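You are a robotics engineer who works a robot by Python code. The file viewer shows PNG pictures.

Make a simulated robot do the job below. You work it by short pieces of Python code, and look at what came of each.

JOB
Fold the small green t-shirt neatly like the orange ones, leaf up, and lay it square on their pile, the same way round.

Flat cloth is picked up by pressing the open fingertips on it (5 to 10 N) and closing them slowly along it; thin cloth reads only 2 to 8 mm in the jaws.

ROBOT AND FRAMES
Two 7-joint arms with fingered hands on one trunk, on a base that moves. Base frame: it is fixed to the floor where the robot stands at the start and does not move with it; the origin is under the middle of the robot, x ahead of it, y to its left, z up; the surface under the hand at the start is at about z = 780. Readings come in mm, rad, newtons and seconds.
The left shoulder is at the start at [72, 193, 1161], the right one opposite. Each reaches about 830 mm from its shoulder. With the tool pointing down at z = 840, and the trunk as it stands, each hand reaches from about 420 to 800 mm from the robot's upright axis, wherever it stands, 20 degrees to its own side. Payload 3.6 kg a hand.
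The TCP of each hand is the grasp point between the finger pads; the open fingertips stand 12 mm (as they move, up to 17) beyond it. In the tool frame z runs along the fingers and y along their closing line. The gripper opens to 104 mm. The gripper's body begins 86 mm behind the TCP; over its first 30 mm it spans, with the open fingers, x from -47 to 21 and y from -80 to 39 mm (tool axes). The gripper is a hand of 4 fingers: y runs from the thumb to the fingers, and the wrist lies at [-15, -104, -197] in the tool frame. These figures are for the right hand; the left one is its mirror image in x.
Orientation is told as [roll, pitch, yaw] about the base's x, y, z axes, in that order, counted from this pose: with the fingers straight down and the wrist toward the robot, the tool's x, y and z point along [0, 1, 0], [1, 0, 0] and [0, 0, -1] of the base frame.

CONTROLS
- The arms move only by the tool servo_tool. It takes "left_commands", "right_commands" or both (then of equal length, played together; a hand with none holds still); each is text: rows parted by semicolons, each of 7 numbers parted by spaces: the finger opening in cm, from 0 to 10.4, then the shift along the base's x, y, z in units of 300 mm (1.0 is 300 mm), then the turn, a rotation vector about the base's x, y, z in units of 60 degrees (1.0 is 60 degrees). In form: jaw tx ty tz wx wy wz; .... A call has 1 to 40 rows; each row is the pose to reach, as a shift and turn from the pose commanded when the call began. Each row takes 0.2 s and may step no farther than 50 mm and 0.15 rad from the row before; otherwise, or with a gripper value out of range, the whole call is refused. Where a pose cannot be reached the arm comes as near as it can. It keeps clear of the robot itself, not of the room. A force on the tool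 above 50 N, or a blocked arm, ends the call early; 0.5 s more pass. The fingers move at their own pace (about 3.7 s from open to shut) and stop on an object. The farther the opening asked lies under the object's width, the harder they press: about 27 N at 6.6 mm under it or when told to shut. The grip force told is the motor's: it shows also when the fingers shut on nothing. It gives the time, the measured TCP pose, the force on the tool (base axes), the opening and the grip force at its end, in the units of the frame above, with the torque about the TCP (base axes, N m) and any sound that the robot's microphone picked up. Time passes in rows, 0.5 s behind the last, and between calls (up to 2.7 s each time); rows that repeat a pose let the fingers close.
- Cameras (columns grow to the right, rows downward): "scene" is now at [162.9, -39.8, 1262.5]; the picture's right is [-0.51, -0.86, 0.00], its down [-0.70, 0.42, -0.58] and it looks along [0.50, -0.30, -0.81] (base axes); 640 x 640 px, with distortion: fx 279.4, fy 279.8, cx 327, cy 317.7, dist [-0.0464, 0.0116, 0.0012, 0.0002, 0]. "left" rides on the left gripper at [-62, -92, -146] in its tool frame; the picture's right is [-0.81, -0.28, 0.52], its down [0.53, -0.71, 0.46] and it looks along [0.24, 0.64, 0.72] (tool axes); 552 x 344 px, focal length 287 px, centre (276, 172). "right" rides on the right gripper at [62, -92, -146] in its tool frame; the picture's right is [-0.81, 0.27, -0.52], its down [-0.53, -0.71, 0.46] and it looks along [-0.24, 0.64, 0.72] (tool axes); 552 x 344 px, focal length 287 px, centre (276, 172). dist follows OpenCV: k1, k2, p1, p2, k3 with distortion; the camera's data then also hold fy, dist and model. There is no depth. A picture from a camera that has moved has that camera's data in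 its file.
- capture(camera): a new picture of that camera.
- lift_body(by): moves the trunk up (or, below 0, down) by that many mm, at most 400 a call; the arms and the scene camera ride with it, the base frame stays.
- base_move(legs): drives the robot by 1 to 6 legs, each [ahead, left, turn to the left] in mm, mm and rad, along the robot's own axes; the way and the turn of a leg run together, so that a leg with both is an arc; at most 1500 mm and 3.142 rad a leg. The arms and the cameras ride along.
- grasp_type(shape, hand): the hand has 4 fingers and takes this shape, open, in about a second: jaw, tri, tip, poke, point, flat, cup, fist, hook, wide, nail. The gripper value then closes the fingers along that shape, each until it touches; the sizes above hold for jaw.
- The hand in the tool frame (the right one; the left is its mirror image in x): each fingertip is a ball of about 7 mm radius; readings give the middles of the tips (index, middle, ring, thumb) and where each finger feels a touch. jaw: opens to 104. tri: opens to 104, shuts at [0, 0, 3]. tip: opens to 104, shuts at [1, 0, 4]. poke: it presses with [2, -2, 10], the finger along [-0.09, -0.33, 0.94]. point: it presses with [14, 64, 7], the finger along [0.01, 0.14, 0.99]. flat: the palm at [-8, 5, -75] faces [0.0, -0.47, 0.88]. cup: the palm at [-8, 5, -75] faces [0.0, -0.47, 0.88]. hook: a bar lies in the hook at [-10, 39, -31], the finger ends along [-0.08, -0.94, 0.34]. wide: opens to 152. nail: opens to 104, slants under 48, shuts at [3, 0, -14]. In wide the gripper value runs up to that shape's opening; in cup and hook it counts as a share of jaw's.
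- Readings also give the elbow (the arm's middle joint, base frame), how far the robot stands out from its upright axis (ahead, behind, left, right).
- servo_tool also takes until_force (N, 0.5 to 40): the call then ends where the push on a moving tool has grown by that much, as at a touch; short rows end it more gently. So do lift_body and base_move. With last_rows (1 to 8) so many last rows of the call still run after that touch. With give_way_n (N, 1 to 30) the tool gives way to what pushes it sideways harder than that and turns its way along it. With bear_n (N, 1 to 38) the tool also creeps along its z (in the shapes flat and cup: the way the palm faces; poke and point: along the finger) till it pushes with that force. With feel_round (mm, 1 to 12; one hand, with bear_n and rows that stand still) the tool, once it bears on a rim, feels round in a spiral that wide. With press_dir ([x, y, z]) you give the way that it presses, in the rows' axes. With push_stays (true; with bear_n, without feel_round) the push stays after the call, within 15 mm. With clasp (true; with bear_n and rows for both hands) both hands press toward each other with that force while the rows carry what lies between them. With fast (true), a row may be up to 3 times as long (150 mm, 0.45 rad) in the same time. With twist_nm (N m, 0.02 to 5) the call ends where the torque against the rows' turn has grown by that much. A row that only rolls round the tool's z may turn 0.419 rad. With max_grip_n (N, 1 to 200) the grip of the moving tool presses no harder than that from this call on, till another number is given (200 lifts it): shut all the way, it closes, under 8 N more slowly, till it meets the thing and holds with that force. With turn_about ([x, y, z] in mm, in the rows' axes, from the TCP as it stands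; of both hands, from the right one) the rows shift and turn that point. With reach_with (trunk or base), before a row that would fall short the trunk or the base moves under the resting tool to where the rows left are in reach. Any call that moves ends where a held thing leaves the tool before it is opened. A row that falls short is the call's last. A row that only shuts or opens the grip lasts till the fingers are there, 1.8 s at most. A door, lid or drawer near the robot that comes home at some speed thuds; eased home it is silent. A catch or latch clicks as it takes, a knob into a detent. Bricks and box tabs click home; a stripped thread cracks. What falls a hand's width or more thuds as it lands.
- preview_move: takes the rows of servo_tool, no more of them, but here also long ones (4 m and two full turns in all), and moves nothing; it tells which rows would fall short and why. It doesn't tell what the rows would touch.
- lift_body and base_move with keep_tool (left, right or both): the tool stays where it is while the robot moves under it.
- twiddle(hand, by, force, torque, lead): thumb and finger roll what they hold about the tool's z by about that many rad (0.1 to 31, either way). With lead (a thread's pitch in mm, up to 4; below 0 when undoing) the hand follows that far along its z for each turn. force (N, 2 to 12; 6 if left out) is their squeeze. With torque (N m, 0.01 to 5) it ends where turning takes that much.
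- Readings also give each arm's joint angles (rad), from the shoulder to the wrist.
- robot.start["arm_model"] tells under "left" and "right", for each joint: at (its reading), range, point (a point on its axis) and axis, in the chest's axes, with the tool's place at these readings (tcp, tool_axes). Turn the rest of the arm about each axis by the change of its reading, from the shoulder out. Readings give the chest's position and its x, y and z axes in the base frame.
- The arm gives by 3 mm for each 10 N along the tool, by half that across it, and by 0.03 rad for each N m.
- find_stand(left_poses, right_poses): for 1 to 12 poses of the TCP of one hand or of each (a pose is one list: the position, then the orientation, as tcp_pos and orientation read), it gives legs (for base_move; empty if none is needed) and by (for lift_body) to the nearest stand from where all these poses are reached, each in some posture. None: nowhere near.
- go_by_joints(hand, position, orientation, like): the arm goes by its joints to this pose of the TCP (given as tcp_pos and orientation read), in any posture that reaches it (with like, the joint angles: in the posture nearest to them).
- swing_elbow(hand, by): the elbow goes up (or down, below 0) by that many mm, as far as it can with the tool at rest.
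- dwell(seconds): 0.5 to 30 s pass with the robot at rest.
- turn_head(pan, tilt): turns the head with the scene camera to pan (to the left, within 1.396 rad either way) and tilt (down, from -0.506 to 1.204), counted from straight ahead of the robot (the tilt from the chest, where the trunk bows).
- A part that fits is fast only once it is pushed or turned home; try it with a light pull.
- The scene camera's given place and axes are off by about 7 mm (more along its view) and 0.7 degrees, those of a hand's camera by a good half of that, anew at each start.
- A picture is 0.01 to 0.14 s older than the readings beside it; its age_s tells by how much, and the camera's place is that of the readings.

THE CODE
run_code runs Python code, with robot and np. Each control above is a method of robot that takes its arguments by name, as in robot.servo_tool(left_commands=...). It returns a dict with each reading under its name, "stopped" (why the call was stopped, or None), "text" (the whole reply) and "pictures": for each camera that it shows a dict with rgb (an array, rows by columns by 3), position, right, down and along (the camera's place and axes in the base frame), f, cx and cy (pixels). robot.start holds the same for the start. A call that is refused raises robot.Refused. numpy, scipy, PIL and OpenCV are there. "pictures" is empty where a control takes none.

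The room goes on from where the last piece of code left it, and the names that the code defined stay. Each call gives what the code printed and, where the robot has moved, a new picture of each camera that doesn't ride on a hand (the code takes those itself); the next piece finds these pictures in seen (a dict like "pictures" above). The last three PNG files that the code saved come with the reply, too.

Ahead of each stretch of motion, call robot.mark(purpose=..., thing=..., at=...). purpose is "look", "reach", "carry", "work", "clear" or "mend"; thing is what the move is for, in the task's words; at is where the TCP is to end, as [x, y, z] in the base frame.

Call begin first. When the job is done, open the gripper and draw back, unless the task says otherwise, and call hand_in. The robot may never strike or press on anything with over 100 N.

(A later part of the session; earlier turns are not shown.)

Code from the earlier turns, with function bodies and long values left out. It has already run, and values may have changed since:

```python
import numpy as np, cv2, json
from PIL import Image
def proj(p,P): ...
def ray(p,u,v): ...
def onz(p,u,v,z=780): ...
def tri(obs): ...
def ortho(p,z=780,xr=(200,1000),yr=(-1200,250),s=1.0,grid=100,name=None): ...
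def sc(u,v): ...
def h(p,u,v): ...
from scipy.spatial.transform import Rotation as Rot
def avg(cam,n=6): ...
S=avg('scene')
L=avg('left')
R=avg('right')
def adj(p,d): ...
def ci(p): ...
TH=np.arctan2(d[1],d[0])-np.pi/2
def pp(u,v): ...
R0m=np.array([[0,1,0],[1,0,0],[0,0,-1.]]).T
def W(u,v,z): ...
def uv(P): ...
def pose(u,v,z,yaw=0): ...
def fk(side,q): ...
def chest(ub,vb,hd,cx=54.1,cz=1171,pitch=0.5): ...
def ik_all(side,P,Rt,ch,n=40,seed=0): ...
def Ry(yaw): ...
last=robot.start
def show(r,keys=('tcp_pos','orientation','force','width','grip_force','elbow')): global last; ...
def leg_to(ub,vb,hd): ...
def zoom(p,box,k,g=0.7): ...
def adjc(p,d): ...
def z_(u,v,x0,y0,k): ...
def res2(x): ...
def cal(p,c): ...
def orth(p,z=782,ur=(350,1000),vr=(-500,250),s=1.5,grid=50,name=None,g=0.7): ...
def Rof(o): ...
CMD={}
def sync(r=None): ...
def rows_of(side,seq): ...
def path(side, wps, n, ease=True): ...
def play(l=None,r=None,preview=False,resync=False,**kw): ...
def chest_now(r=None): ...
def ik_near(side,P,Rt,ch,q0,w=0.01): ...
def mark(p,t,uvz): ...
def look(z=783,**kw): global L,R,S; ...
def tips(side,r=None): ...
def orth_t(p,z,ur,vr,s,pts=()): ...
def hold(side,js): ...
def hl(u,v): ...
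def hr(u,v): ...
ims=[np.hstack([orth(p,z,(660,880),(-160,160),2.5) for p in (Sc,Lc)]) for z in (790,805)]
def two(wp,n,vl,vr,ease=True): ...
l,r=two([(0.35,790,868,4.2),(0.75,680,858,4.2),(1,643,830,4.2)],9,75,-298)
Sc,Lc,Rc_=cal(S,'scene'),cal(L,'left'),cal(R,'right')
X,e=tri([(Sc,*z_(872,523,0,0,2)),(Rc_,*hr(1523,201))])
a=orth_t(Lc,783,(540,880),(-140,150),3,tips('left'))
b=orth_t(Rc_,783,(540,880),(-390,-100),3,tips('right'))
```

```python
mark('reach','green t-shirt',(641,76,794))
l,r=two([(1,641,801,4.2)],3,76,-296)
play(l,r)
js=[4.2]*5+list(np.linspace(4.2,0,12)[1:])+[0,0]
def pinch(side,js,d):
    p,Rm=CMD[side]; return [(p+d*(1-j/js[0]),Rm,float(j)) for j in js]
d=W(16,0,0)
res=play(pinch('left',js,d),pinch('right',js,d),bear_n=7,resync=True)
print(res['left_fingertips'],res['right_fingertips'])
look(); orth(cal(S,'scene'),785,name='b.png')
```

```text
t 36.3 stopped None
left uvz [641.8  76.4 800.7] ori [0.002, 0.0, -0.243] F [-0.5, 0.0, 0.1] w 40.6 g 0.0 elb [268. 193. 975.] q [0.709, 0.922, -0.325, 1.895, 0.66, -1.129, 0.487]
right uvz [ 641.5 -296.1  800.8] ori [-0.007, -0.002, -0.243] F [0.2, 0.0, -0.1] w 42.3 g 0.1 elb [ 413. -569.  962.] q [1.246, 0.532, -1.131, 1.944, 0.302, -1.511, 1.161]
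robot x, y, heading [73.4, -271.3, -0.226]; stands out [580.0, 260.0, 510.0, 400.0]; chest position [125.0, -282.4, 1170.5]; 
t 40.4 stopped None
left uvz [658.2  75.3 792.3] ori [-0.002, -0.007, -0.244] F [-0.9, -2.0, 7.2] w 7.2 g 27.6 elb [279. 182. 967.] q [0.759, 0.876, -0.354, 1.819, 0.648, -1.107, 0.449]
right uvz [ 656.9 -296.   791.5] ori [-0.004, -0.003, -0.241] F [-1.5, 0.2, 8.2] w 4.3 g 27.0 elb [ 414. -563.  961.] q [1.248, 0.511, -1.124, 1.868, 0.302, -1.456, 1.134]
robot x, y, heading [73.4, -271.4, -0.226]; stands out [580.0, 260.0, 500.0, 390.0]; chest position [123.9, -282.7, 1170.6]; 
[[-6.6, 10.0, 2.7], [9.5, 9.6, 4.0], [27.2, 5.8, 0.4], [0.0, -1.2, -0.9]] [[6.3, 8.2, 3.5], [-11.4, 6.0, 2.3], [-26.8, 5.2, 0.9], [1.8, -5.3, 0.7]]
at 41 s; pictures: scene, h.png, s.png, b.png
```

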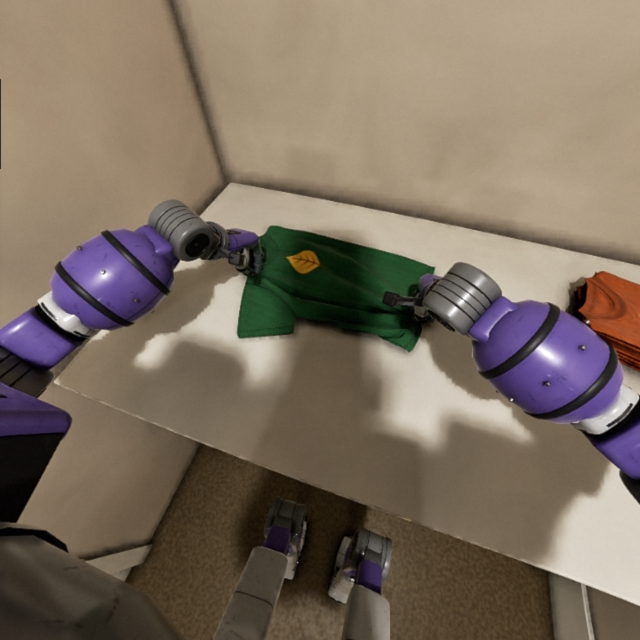

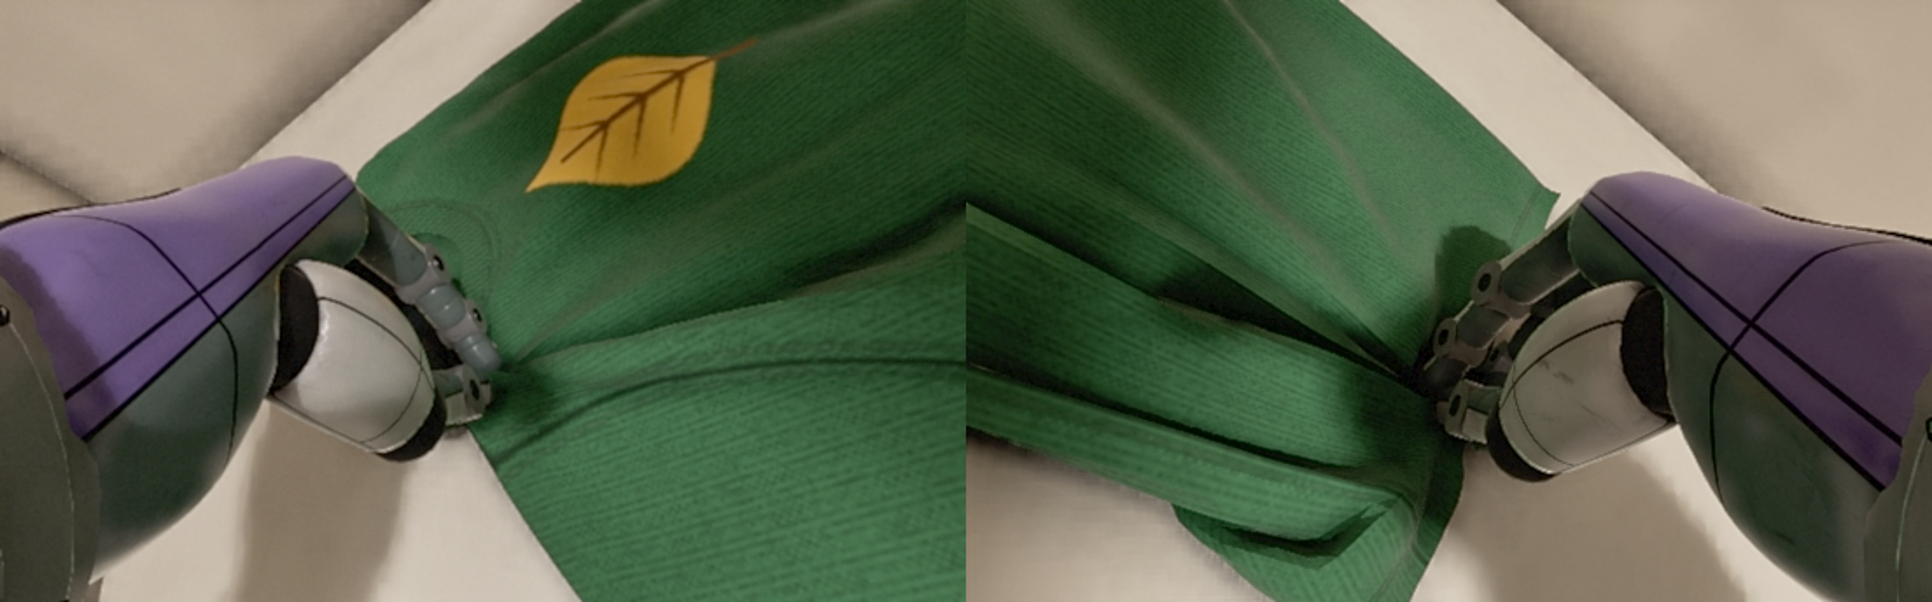

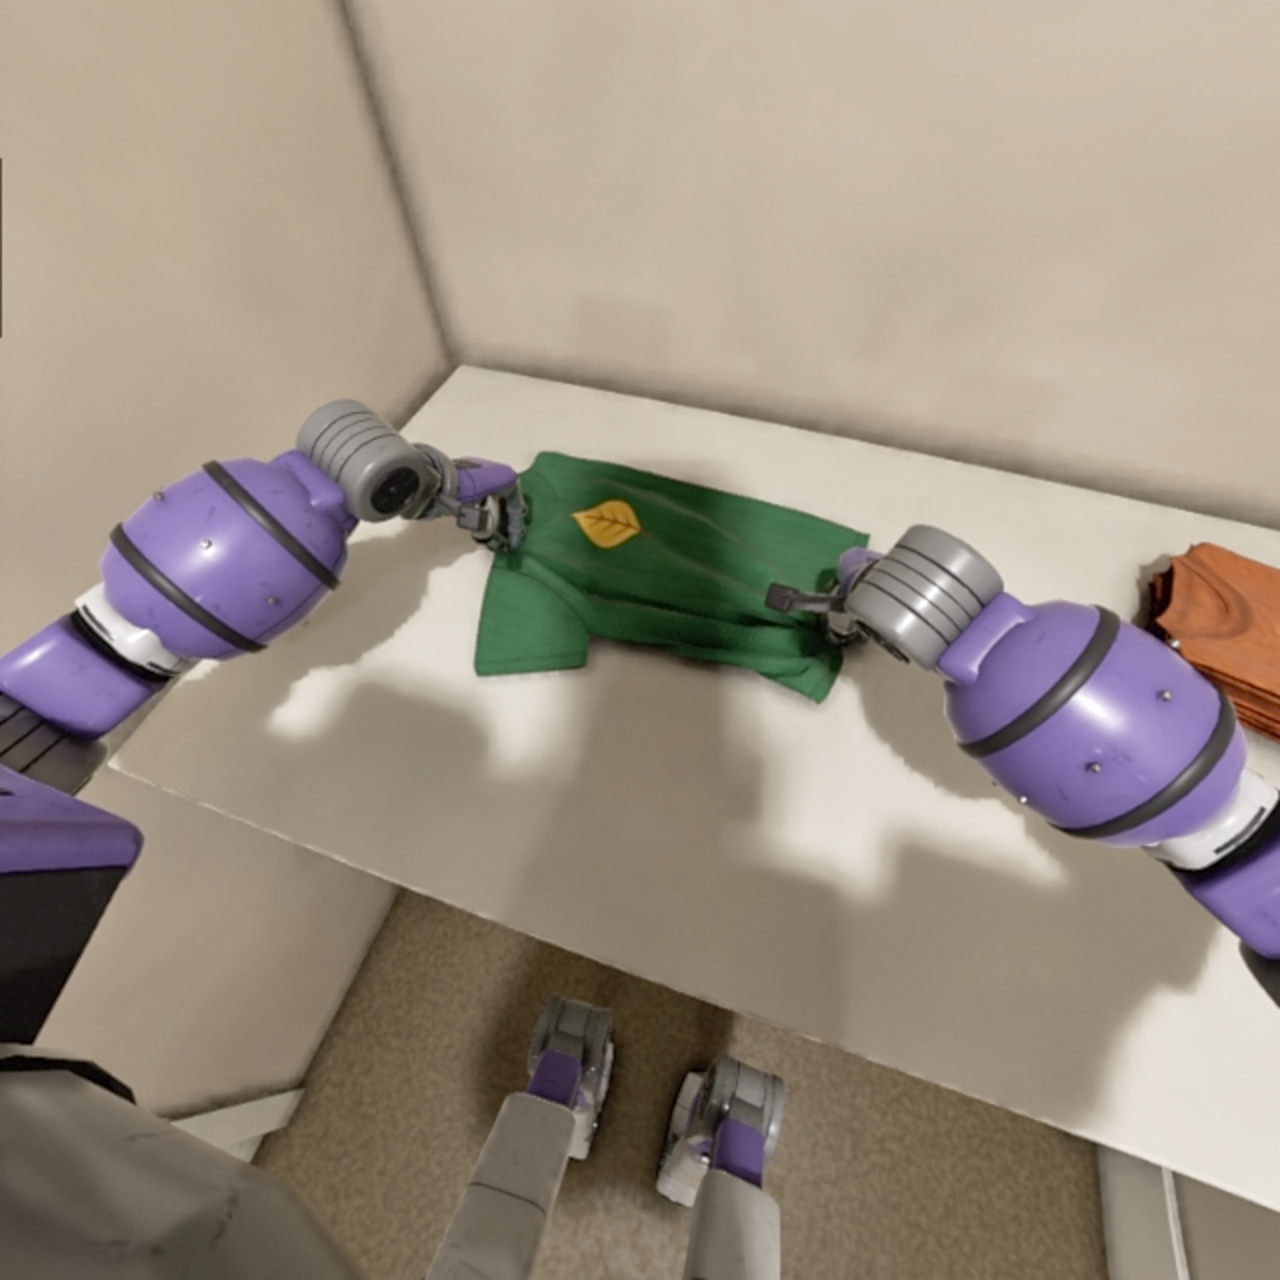

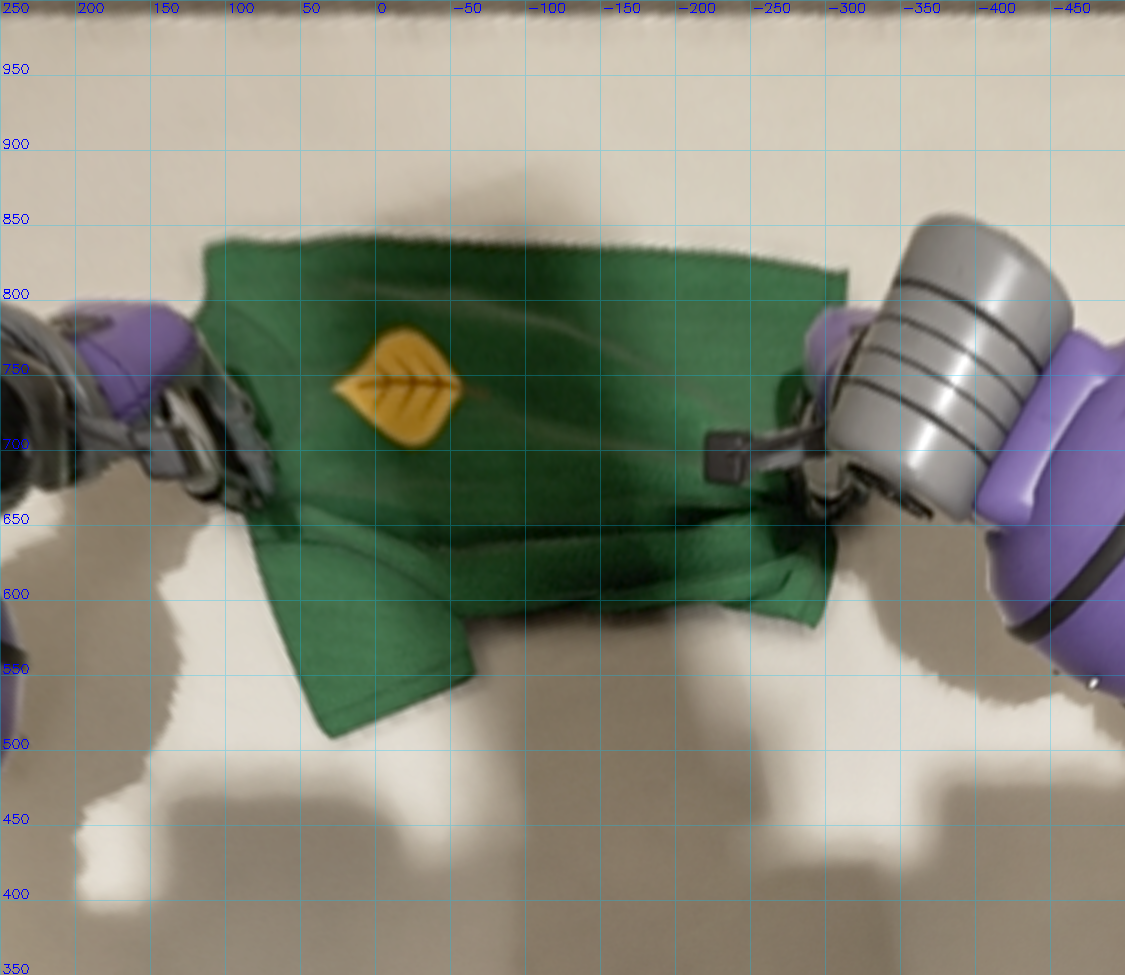

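```python
mark('work','green t-shirt',(795,81,958))
l=path('left',[(0.18,(665,79,822),Ry(0),0),(0.55,(715,81,892),Ry(0),0),(1,(795,81,962),Ry(0),0)],14)
r=path('right',[(0.18,(665,-302,822),Ry(0),0),(0.55,(715,-304,892),Ry(0),0),(1,(795,-304,962),Ry(0),0)],14)
res=play(l,r,resync=True)
look(); zoom(S,(200,170,480,380),6,0.55).save('b.png')
```

```text
t 44.2 stopped None
left uvz [794.5  81.7 958.3] ori [0.002, 0.005, -0.236] F [-0.1, -1.2, -0.3] w 7.0 g 27.0 elb [ 428.  131. 1040.] q [1.48, 0.651, -0.473, 1.325, 0.735, -1.422, 0.199]
right uvz [ 795.3 -303.4  958.5] ori [0.002, 0.005, -0.248] F [0.1, 0.8, -0.1] w 0.0 g 27.1 elb [ 497. -510. 1060.] q [1.674, 0.326, -0.937, 1.401, 0.604, -1.52, 0.794]
robot x, y, heading [73.4, -271.3, -0.226]; stands out [720.0, 260.0, 440.0, 350.0]; chest position [125.0, -282.5, 1170.8];
at 45 s; pictures: scene, h.png, s.png, b.png
```

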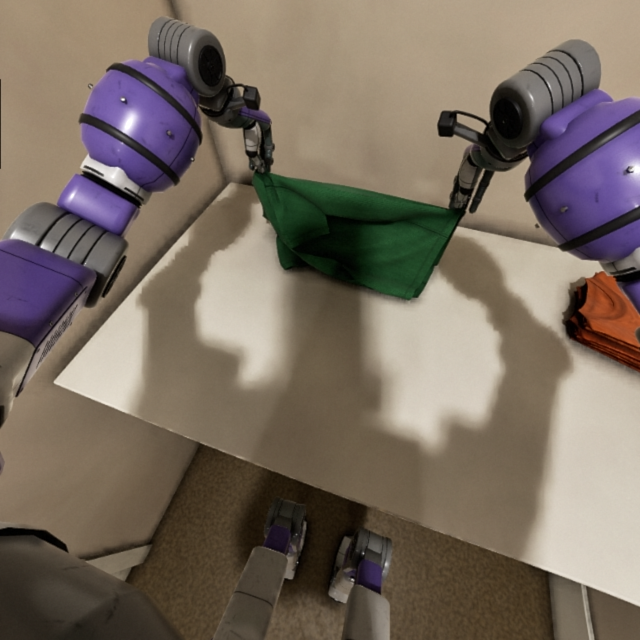

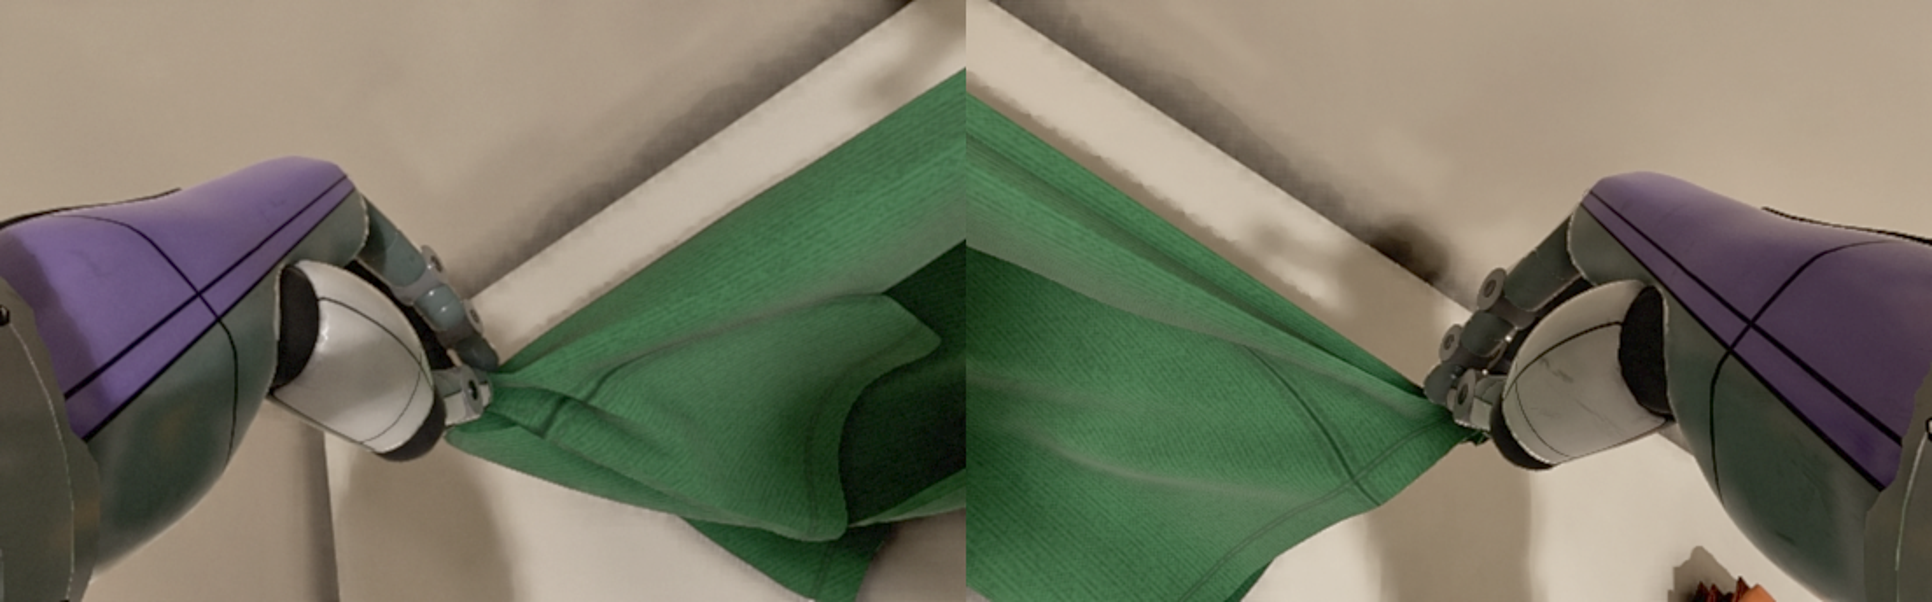

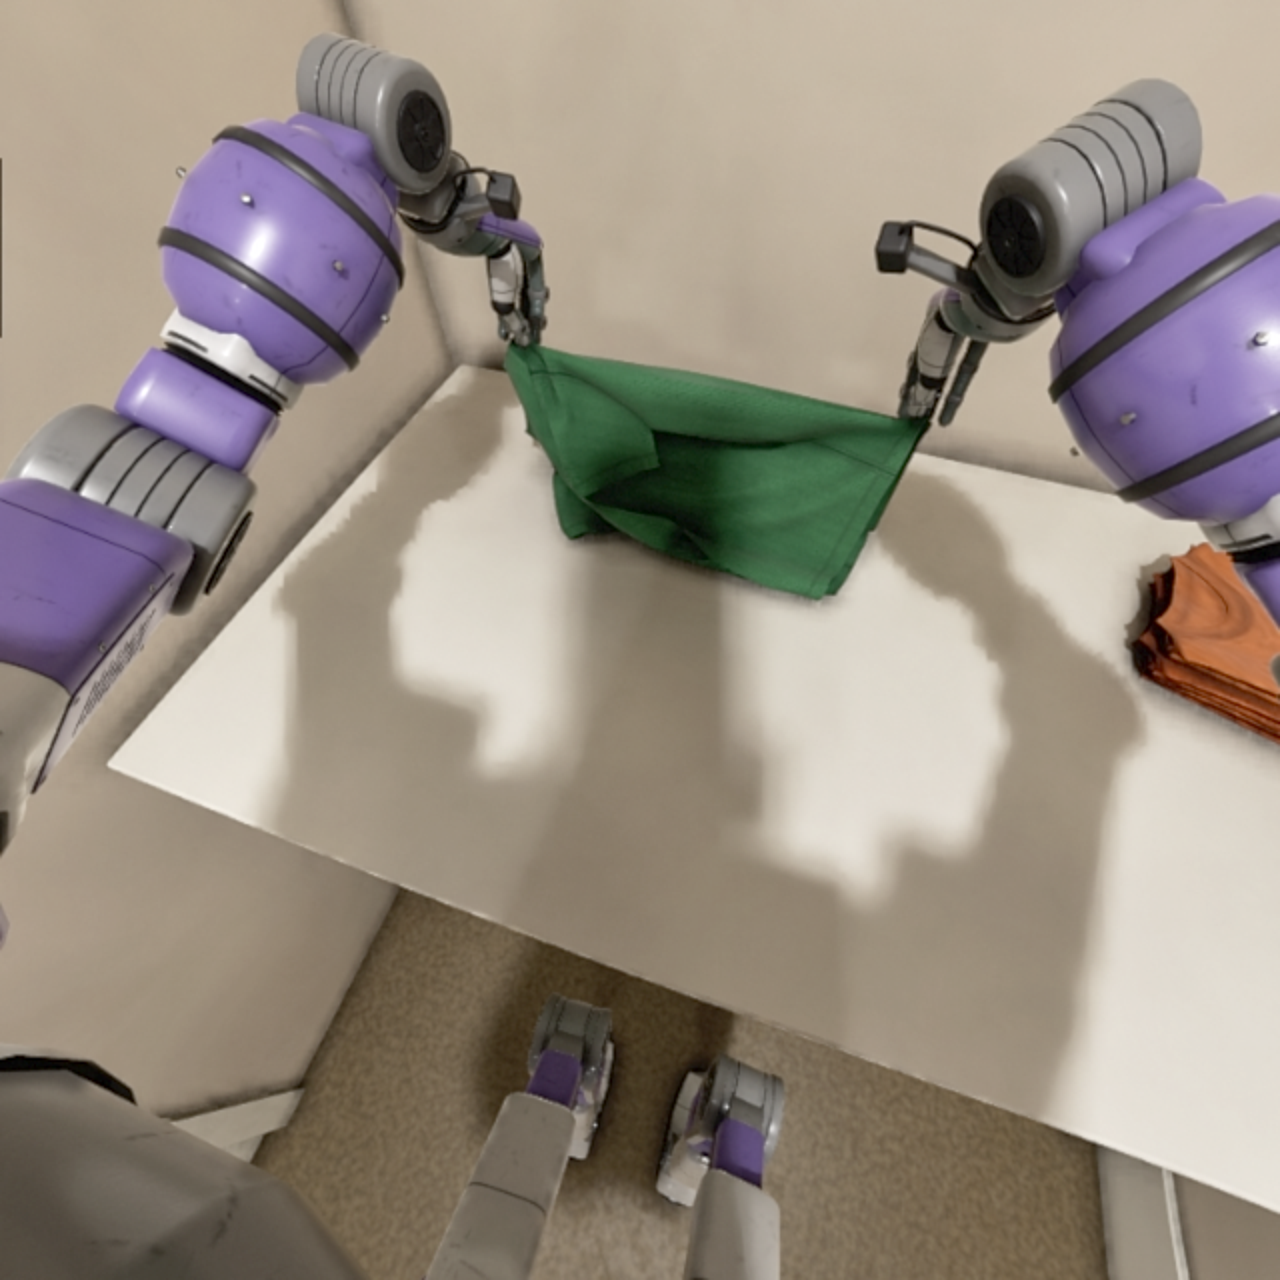

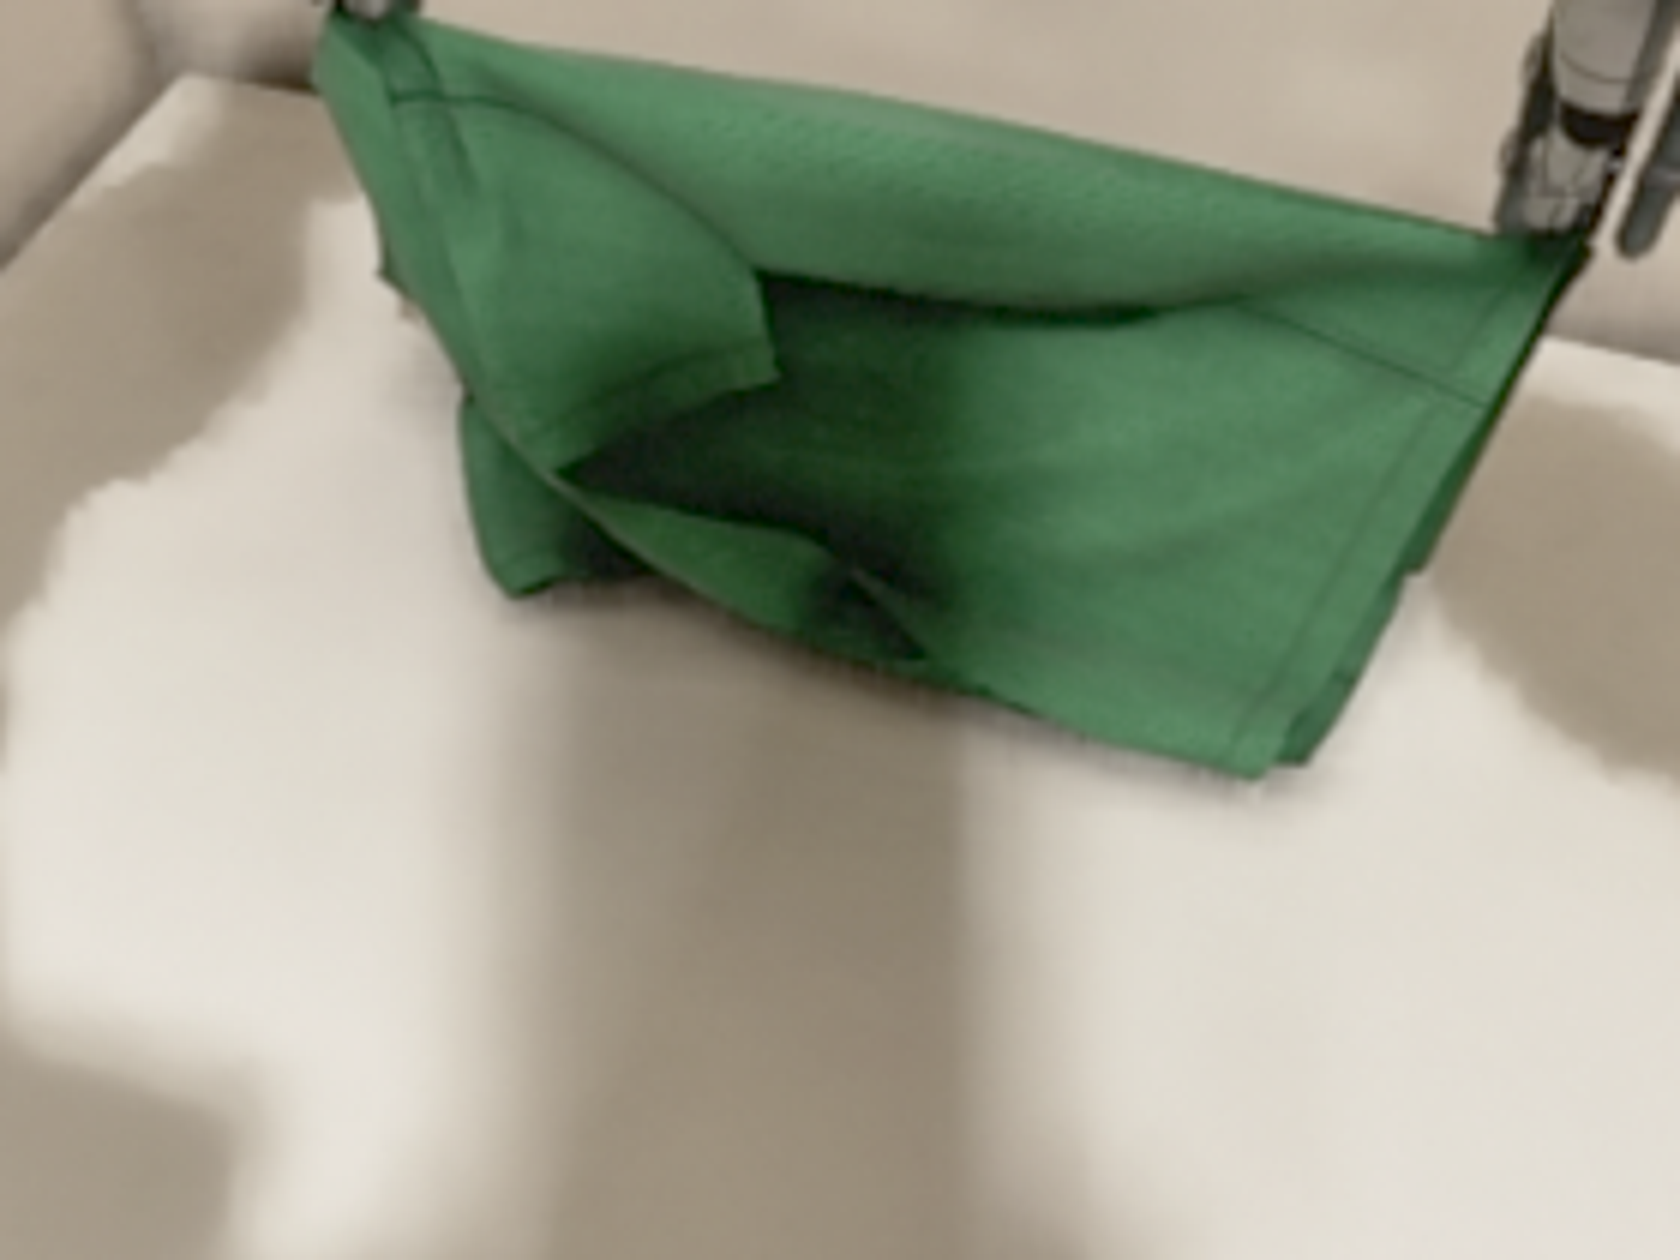

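```python
S=avg('scene',8);L=avg('left',6);R=avg('right',6)
def enh(p,box,k):
    im=p['rgb'][box[1]:box[3],box[0]:box[2]].astype(float)
    im=np.clip(im/130.,0,1)**0.6*255
    return Image.fromarray(im.astype(np.uint8)).resize(((box[2]-box[0])*k,(box[3]-box[1])*k),Image.BICUBIC)
enh(L,(230,30,552,344),4).save('a.png'); enh(R,(0,30,330,344),4).save('c.png'); enh(S,(240,160,475,310),7).save('b.png')
print(last['left_fingertips'],last['right_fingertips']); print(last['text'])
```

```text
[[-5.9, 10.7, 2.7], [9.5, 9.6, 4.0], [27.2, 5.8, 0.4], [1.5, -1.1, -0.7]] [[7.9, 5.2, 3.2], [-11.8, 9.1, 4.3], [-27.2, 1.6, 0.8], [0.5, 4.2, -1.3]]
time_s: 44.2
left_tcp_pos: [790.9, -111.5, 958.3]
left_orientation: [0.002, 0.005, -0.236]
left_force: [-0.1, -1.2, -0.3]
left_wrist_torque: [0.07, 0.01, 0.03]
left_width: 7.0
left_grip_force: 27.0
left_shape: jaw
left_fingertips: [[-5.9, 10.7, 2.7], [9.5, 9.6, 4.0], [27.2, 5.8, 0.4], [1.5, -1.1, -0.7]]
left_joint angles: [1.48, 0.651, -0.473, 1.325, 0.735, -1.422, 0.199]
left_elbow: [447.0, 24.0, 1040.0]
right_tcp_pos: [699.2, -485.5, 958.5]
right_orientation: [0.002, 0.005, -0.248]
right_force: [0.1, 0.8, -0.1]
right_wrist_torque: [-0.03, -0.01, -0.01]
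right_width: 0.0
right_grip_force: 27.1
right_shape: jaw
right_fingertips: [[7.9, 5.2, 3.2], [-11.8, 9.1, 4.3], [-27.2, 1.6, 0.8], [0.5, 4.2, -1.3]]
right_joint angles: [1.674, 0.326, -0.937, 1.401, 0.604, -1.52, 0.794]
right_elbow: [360.0, -614.0, 1060.0]
left joints allow a turn about the tool's z of: [1.047, -1.745]
right joints allow a turn about the tool's z of: [1.396, -1.571]
trunk travel left (down, up): [-395.0, 142.0]
robot x, y, heading: [73.4, -271.3, -0.226]
stands out: [720.0, 260.0, 440.0, 350.0]
chest position: [125.0, -282.5, 1170.8]
chest axes: [[0.8549, -0.1972, -0.4799], [0.2248, 0.9744, 0.0], [0.4677, -0.1079, 0.8773]]
head pan, tilt: [0.3, 0.998]
at 45 s; pictures: a.png, c.png, b.png
```

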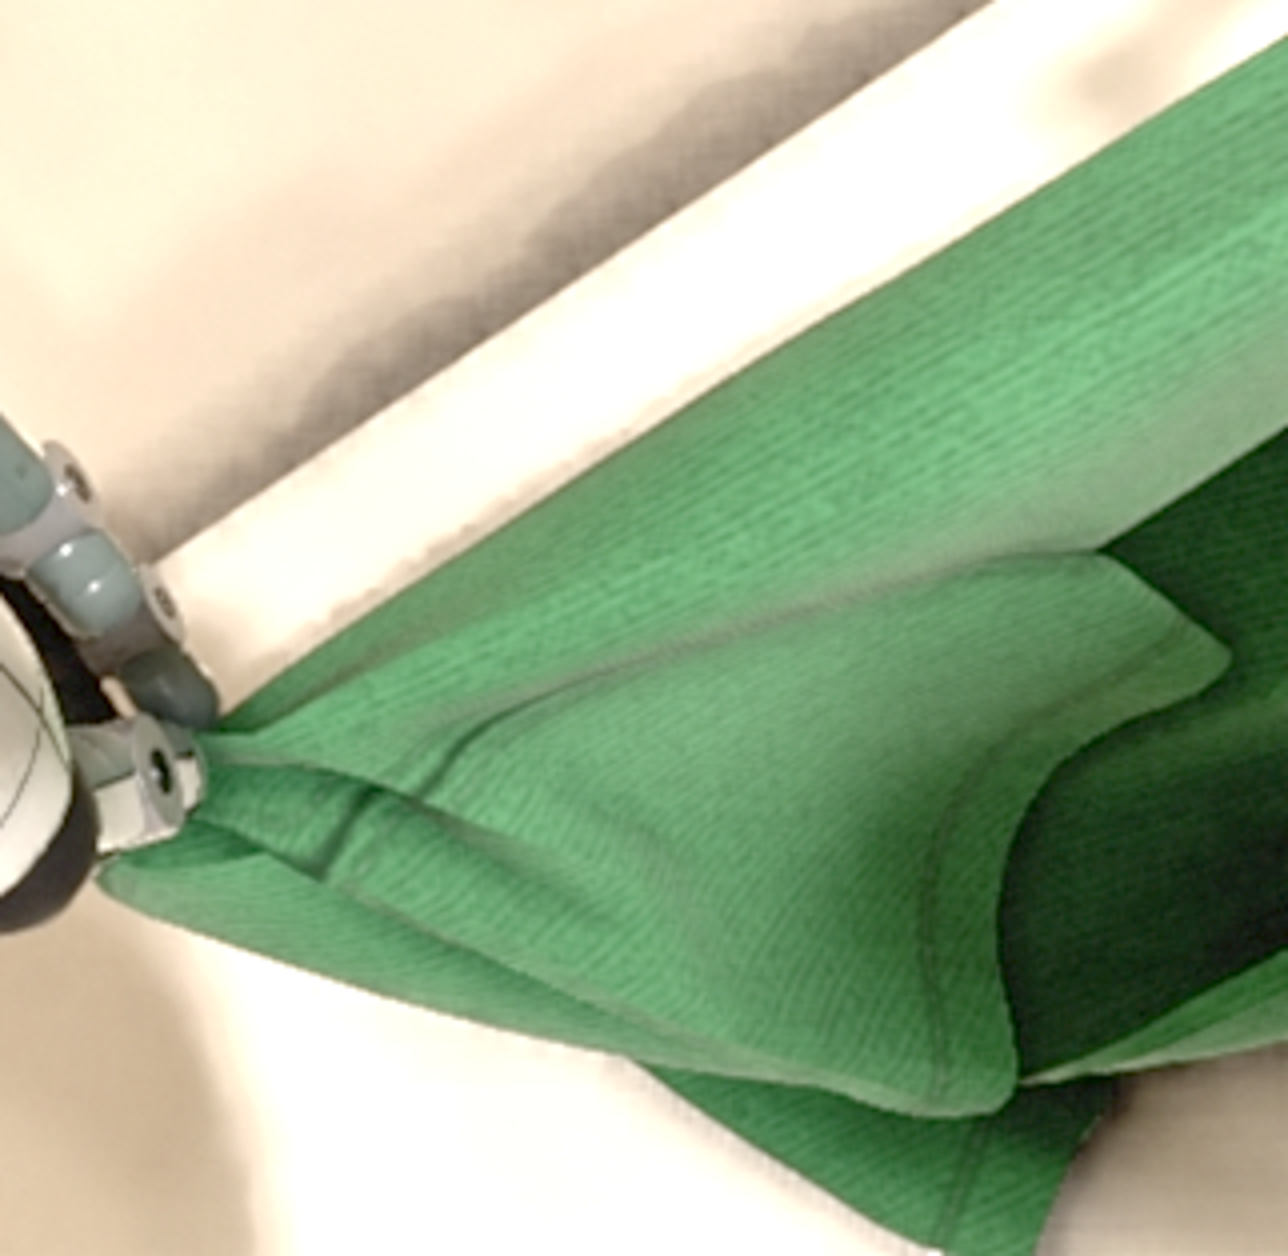

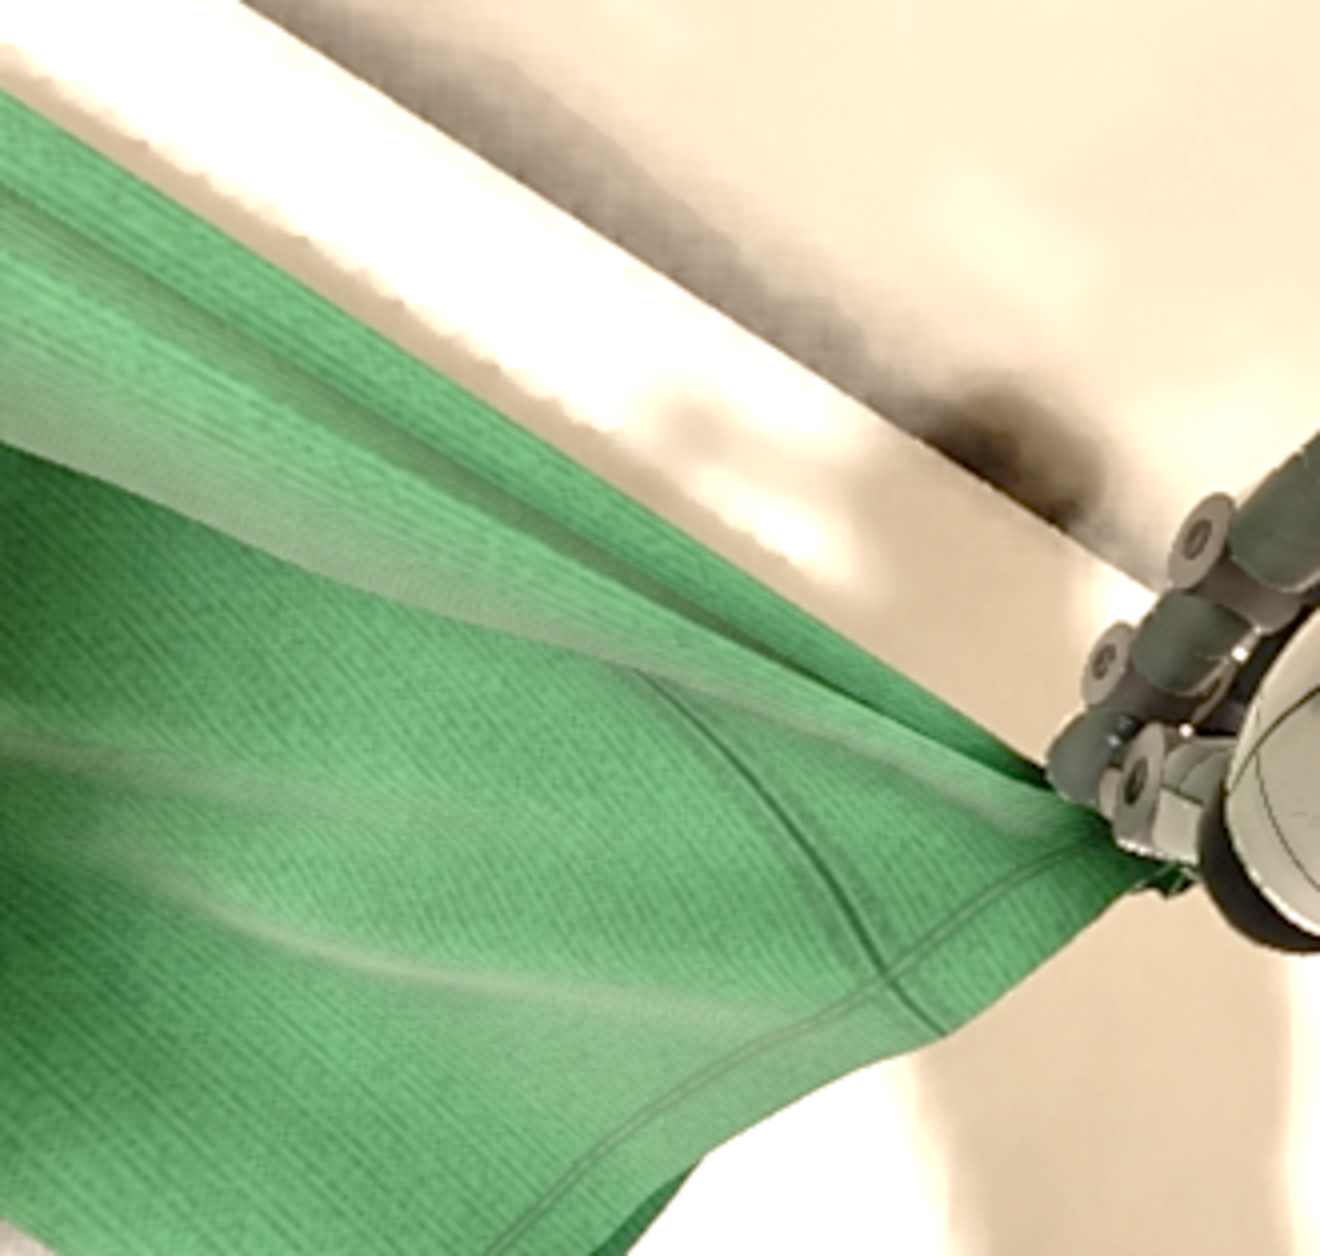

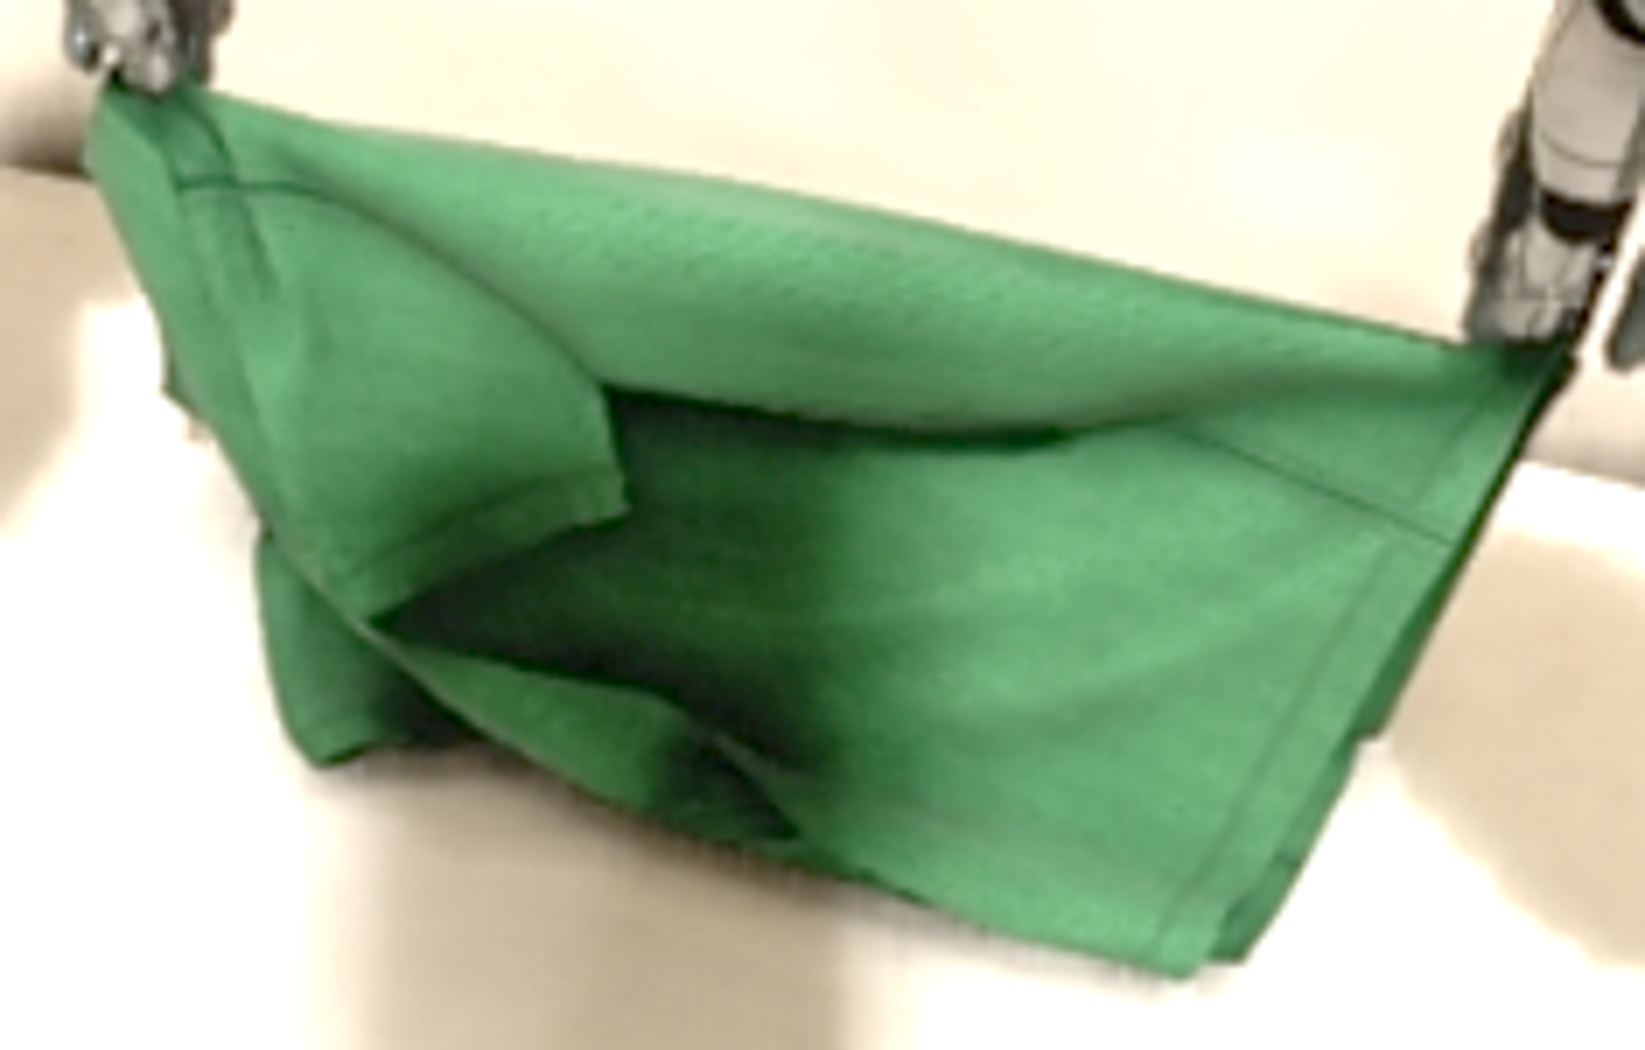

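```python
def Rt(yaw=0,pitch=0,roll=0):
    # pitch>0: fingers point forward; roll>0: fingers point to the hand frame's left
    return Rot.from_euler('z',TH+np.radians(yaw)).as_matrix()@Rot.from_euler('y',-np.radians(pitch)).as_matrix()@Rot.from_euler('x',np.radians(roll)).as_matrix()@R0m
ql=np.array(last['left_joint angles']); qr=np.array(last['right_joint angles'])
for ub,cz in [(130,1171),(130,1311),(30,1171),(30,1311)]:
    ch=chest(ub,-250,0,cz=cz); print('--',ub,cz)
    for u in (560,500,440):
        for p in (0,20):
            a=ik_near('left',W(u,10,1130),Rt(0,p),ch,ql); b=ik_near('right',W(u,-375,1130),Rt(0,p),ch,qr)
            print(u,p,'L',a[1],a[0].round(1),a[2],'R',b[1],b[0].round(1),b[2])
for u in (600,540,480):
    l=path('left',[(0.5,(760,60,1110),Ry(0),0),(1,(u,10,1130),Ry(0),0)],16); r=path('right',[(0.5,(760,-325,1110),Ry(0),0),(1,(u,-375,1130),Ry(0),0)],16)
    play(l,r,preview=True)
```

```text
-- 130 1171
560 0 L 0.0 [ 1.7  1.  -0.4  2.2  1.3 -2.   0.8] [ 368.  205. 1118.] R 0.0 [ 2.1  0.7 -0.9  2.3  1.3 -2.   1.3] [ 447. -637. 1177.]
560 20 L 0.009 [ 1.3  0.9  0.1  2.5  1.  -2.   0.7] [ 360.  185. 1041.] R 0.067 [ 2.   0.8 -0.9  2.5  1.  -2.   1.3] [ 442. -644. 1157.]
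500 0 L 0.0 [ 1.6  1.2 -0.2  2.4  1.5 -2.   1. ] [ 332.  226. 1129.] R 0.0 [ 2.2  0.8 -0.9  2.4  1.5 -2.   1.5] [ 433. -650. 1205.]
500 20 L 0.307 [ 1.7  1.6 -0.5  2.5  1.5 -1.4  0.9] [ 207.  255. 1187.] R 0.378 [ 2.3  0.8 -1.   2.5  1.3 -2.   1.6] [ 435. -642. 1226.]
440 0 L 0.094 [ 1.7  1.4 -0.2  2.5  1.8 -1.9  1. ] [ 263.  250. 1166.] R 0.156 [ 2.3  0.8 -0.9  2.5  1.8 -2.   1.7] [ 426. -646. 1242.]
440 20 L 0.547 [ 1.9  1.8 -0.6  2.5  1.8 -1.4  0.8] [ 145.  249. 1193.] R 0.633 [ 2.5  0.7 -1.1  2.5  1.7 -2.   1.8] [ 422. -625. 1289.]
-- 130 1311
560 0 L 0.0 [ 0.9  0.9 -0.   2.4  0.9 -1.9  0.7] [ 311.  182. 1132.] R 0.0 [ 1.5  0.7 -0.8  2.4  0.8 -2.   1.2] [ 416. -634. 1177.]
560 20 L 0.24 [ 0.6  0.8  0.2  2.5  0.7 -1.5  0.5] [ 250.  171. 1093.] R 0.328 [ 1.2  0.6 -0.7  2.5  0.3 -2.   0.9] [ 396. -590. 1105.]
500 0 L 0.201 [ 1.3  1.6 -0.6  2.5  1.2 -1.3  1. ] [ 233.  254. 1303.] R 0.269 [ 1.6  0.8 -0.9  2.5  1.  -2.   1.4] [ 428. -642. 1217.]
500 20 L 0.612 [ 0.6  2.2 -0.5  2.5  0.3 -0.3  1.9] [ 201.  201. 1479.] R 0.74 [ 1.9  0.7 -1.3  2.5  0.8 -2.   1.6] [ 459. -618. 1263.]
440 0 L 0.553 [ 1.4  1.8 -0.7  2.5  1.5 -1.1  0.8] [ 179.  252. 1348.] R 0.644 [ 1.9  0.7 -1.1  2.5  1.3 -2.   1.6] [ 451. -629. 1268.]
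440 20 L 0.895 [ 1.1  2.3 -1.1  2.5 -0.3  0.   2.2] [ 113.  201. 1455.] R 1.073 [ 2.4  0.3 -1.8  2.5  1.2 -2.   2.2] [ 495. -511. 1387.]
-- 30 1171
560 0 L 0.0 [ 1.7  0.8 -0.4  1.9  1.  -2.   0.6] [ 329.  149. 1098.] R 0.0 [ 1.9  0.6 -0.8  1.9  1.  -2.   0.9] [ 377. -590. 1134.]
560 20 L 0.0 [ 1.4  0.8 -0.2  2.2  0.8 -1.8  0.6] [ 290.  167. 1050.] R 0.0 [ 1.7  0.6 -0.7  2.2  0.7 -1.9  1. ] [ 358. -610. 1096.]
500 0 L 0.0 [ 1.7  0.9 -0.4  2.1  1.2 -2.   0.7] [ 292.  186. 1110.] R 0.0 [ 2.   0.7 -0.9  2.1  1.2 -2.   1.2] [ 358. -623. 1159.]
500 20 L 0.0 [ 1.3  0.9 -0.1  2.4  0.9 -1.9  0.7] [ 269.  180. 1044.] R 0.0 [ 1.8  0.7 -0.7  2.4  0.8 -2.   1.1] [ 351. -627. 1115.]
440 0 L 0.0 [ 1.6  1.1 -0.3  2.3  1.4 -2.   0.9] [ 256.  212. 1122.] R 0.0 [ 2.1  0.8 -0.9  2.3  1.4 -2.   1.4] [ 342. -642. 1186.]
440 20 L 0.114 [ 1.3  1.   0.1  2.5  1.1 -1.9  0.8] [ 238.  208. 1066.] R 0.176 [ 2.1  0.8 -0.9  2.5  1.1 -2.   1.4] [ 340. -645. 1181.]
-- 30 1311
560 0 L 0.0 [ 1.2  0.8 -0.3  2.   0.8 -1.7  0.6] [ 269.  164. 1156.] R 0.0 [ 1.5  0.6 -0.8  2.1  0.7 -1.8  1. ] [ 338. -613. 1186.]
560 20 L 0.0 [ 0.9  0.8 -0.1  2.3  0.5 -1.5  0.5] [ 210.  155. 1098.] R 0.0 [ 1.4  0.7 -0.9  2.3  0.4 -1.6  1.1] [ 303. -637. 1160.]
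500 0 L 0.0 [ 1.1  0.9 -0.2  2.3  0.9 -1.8  0.7] [ 232.  184. 1150.] R 0.0 [ 1.5  0.7 -0.8  2.3  0.8 -1.9  1.1] [ 323. -628. 1180.]
500 20 L 0.0 [ 0.7  0.7  0.1  2.5  0.5 -1.6  0.4] [ 174.  137. 1066.] R 0.019 [ 1.3  0.8 -0.8  2.5  0.3 -1.8  1.1] [ 288. -642. 1148.]
440 0 L 0.0 [ 0.9  0.8  0.   2.5  0.9 -1.9  0.7] [ 204.  175. 1118.] R 0.006 [ 1.5  0.7 -0.8  2.5  0.8 -2.   1.3] [ 315. -638. 1181.]
440 20 L 0.372 [ 1.2  1.7 -0.7  2.5  0.8 -0.9  1.2] [ 107.  255. 1330.] R 0.472 [ 1.5  0.7 -0.9  2.5  0.5 -2.   1.2] [ 322. -620. 1166.]
every row is in reach
left fingertips at the last pose, as now bent (base frame): [[593.0, -142.0, 1127.0], [597.0, -127.0, 1127.0], [597.0, -109.0, 1130.0], [584.0, -133.0, 1131.0]]
right fingertips at the last pose, as now bent (base frame): [[499.0, -502.0, 1127.0], [498.0, -523.0, 1126.0], [488.0, -536.0, 1129.0], [496.0, -510.0, 1131.0]]
every row is in reach
left fingertips at the last pose, as now bent (base frame): [[535.0, -128.0, 1127.0], [539.0, -112.0, 1127.0], [539.0, -95.0, 1130.0], [526.0, -118.0, 1131.0]]
right fingertips at the last pose, as now bent (base frame): [[441.0, -488.0, 1127.0], [440.0, -508.0, 1126.0], [429.0, -521.0, 1129.0], [438.0, -496.0, 1131.0]]
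right hand would fall short: row 16 (row 16: joint 4 at its end (1 is at the shoulder); short by 4.0 mm and 0.0 rad; the last pose is in reach with the trunk moved by -50.0 mm; with reach_with the robot looks for a place from which the rows are in reach)
left fingertips at the last pose, as now bent (base frame): [[477.0, -114.0, 1127.0], [480.0, -98.0, 1127.0], [481.0, -81.0, 1130.0], [468.0, -104.0, 1131.0]]
right fingertips at the last pose, as now bent (base frame): [[382.0, -474.0, 1127.0], [381.0, -494.0, 1126.0], [371.0, -507.0, 1129.0], [380.0, -481.0, 1131.0]]
at 45 s; pictures: scene
```

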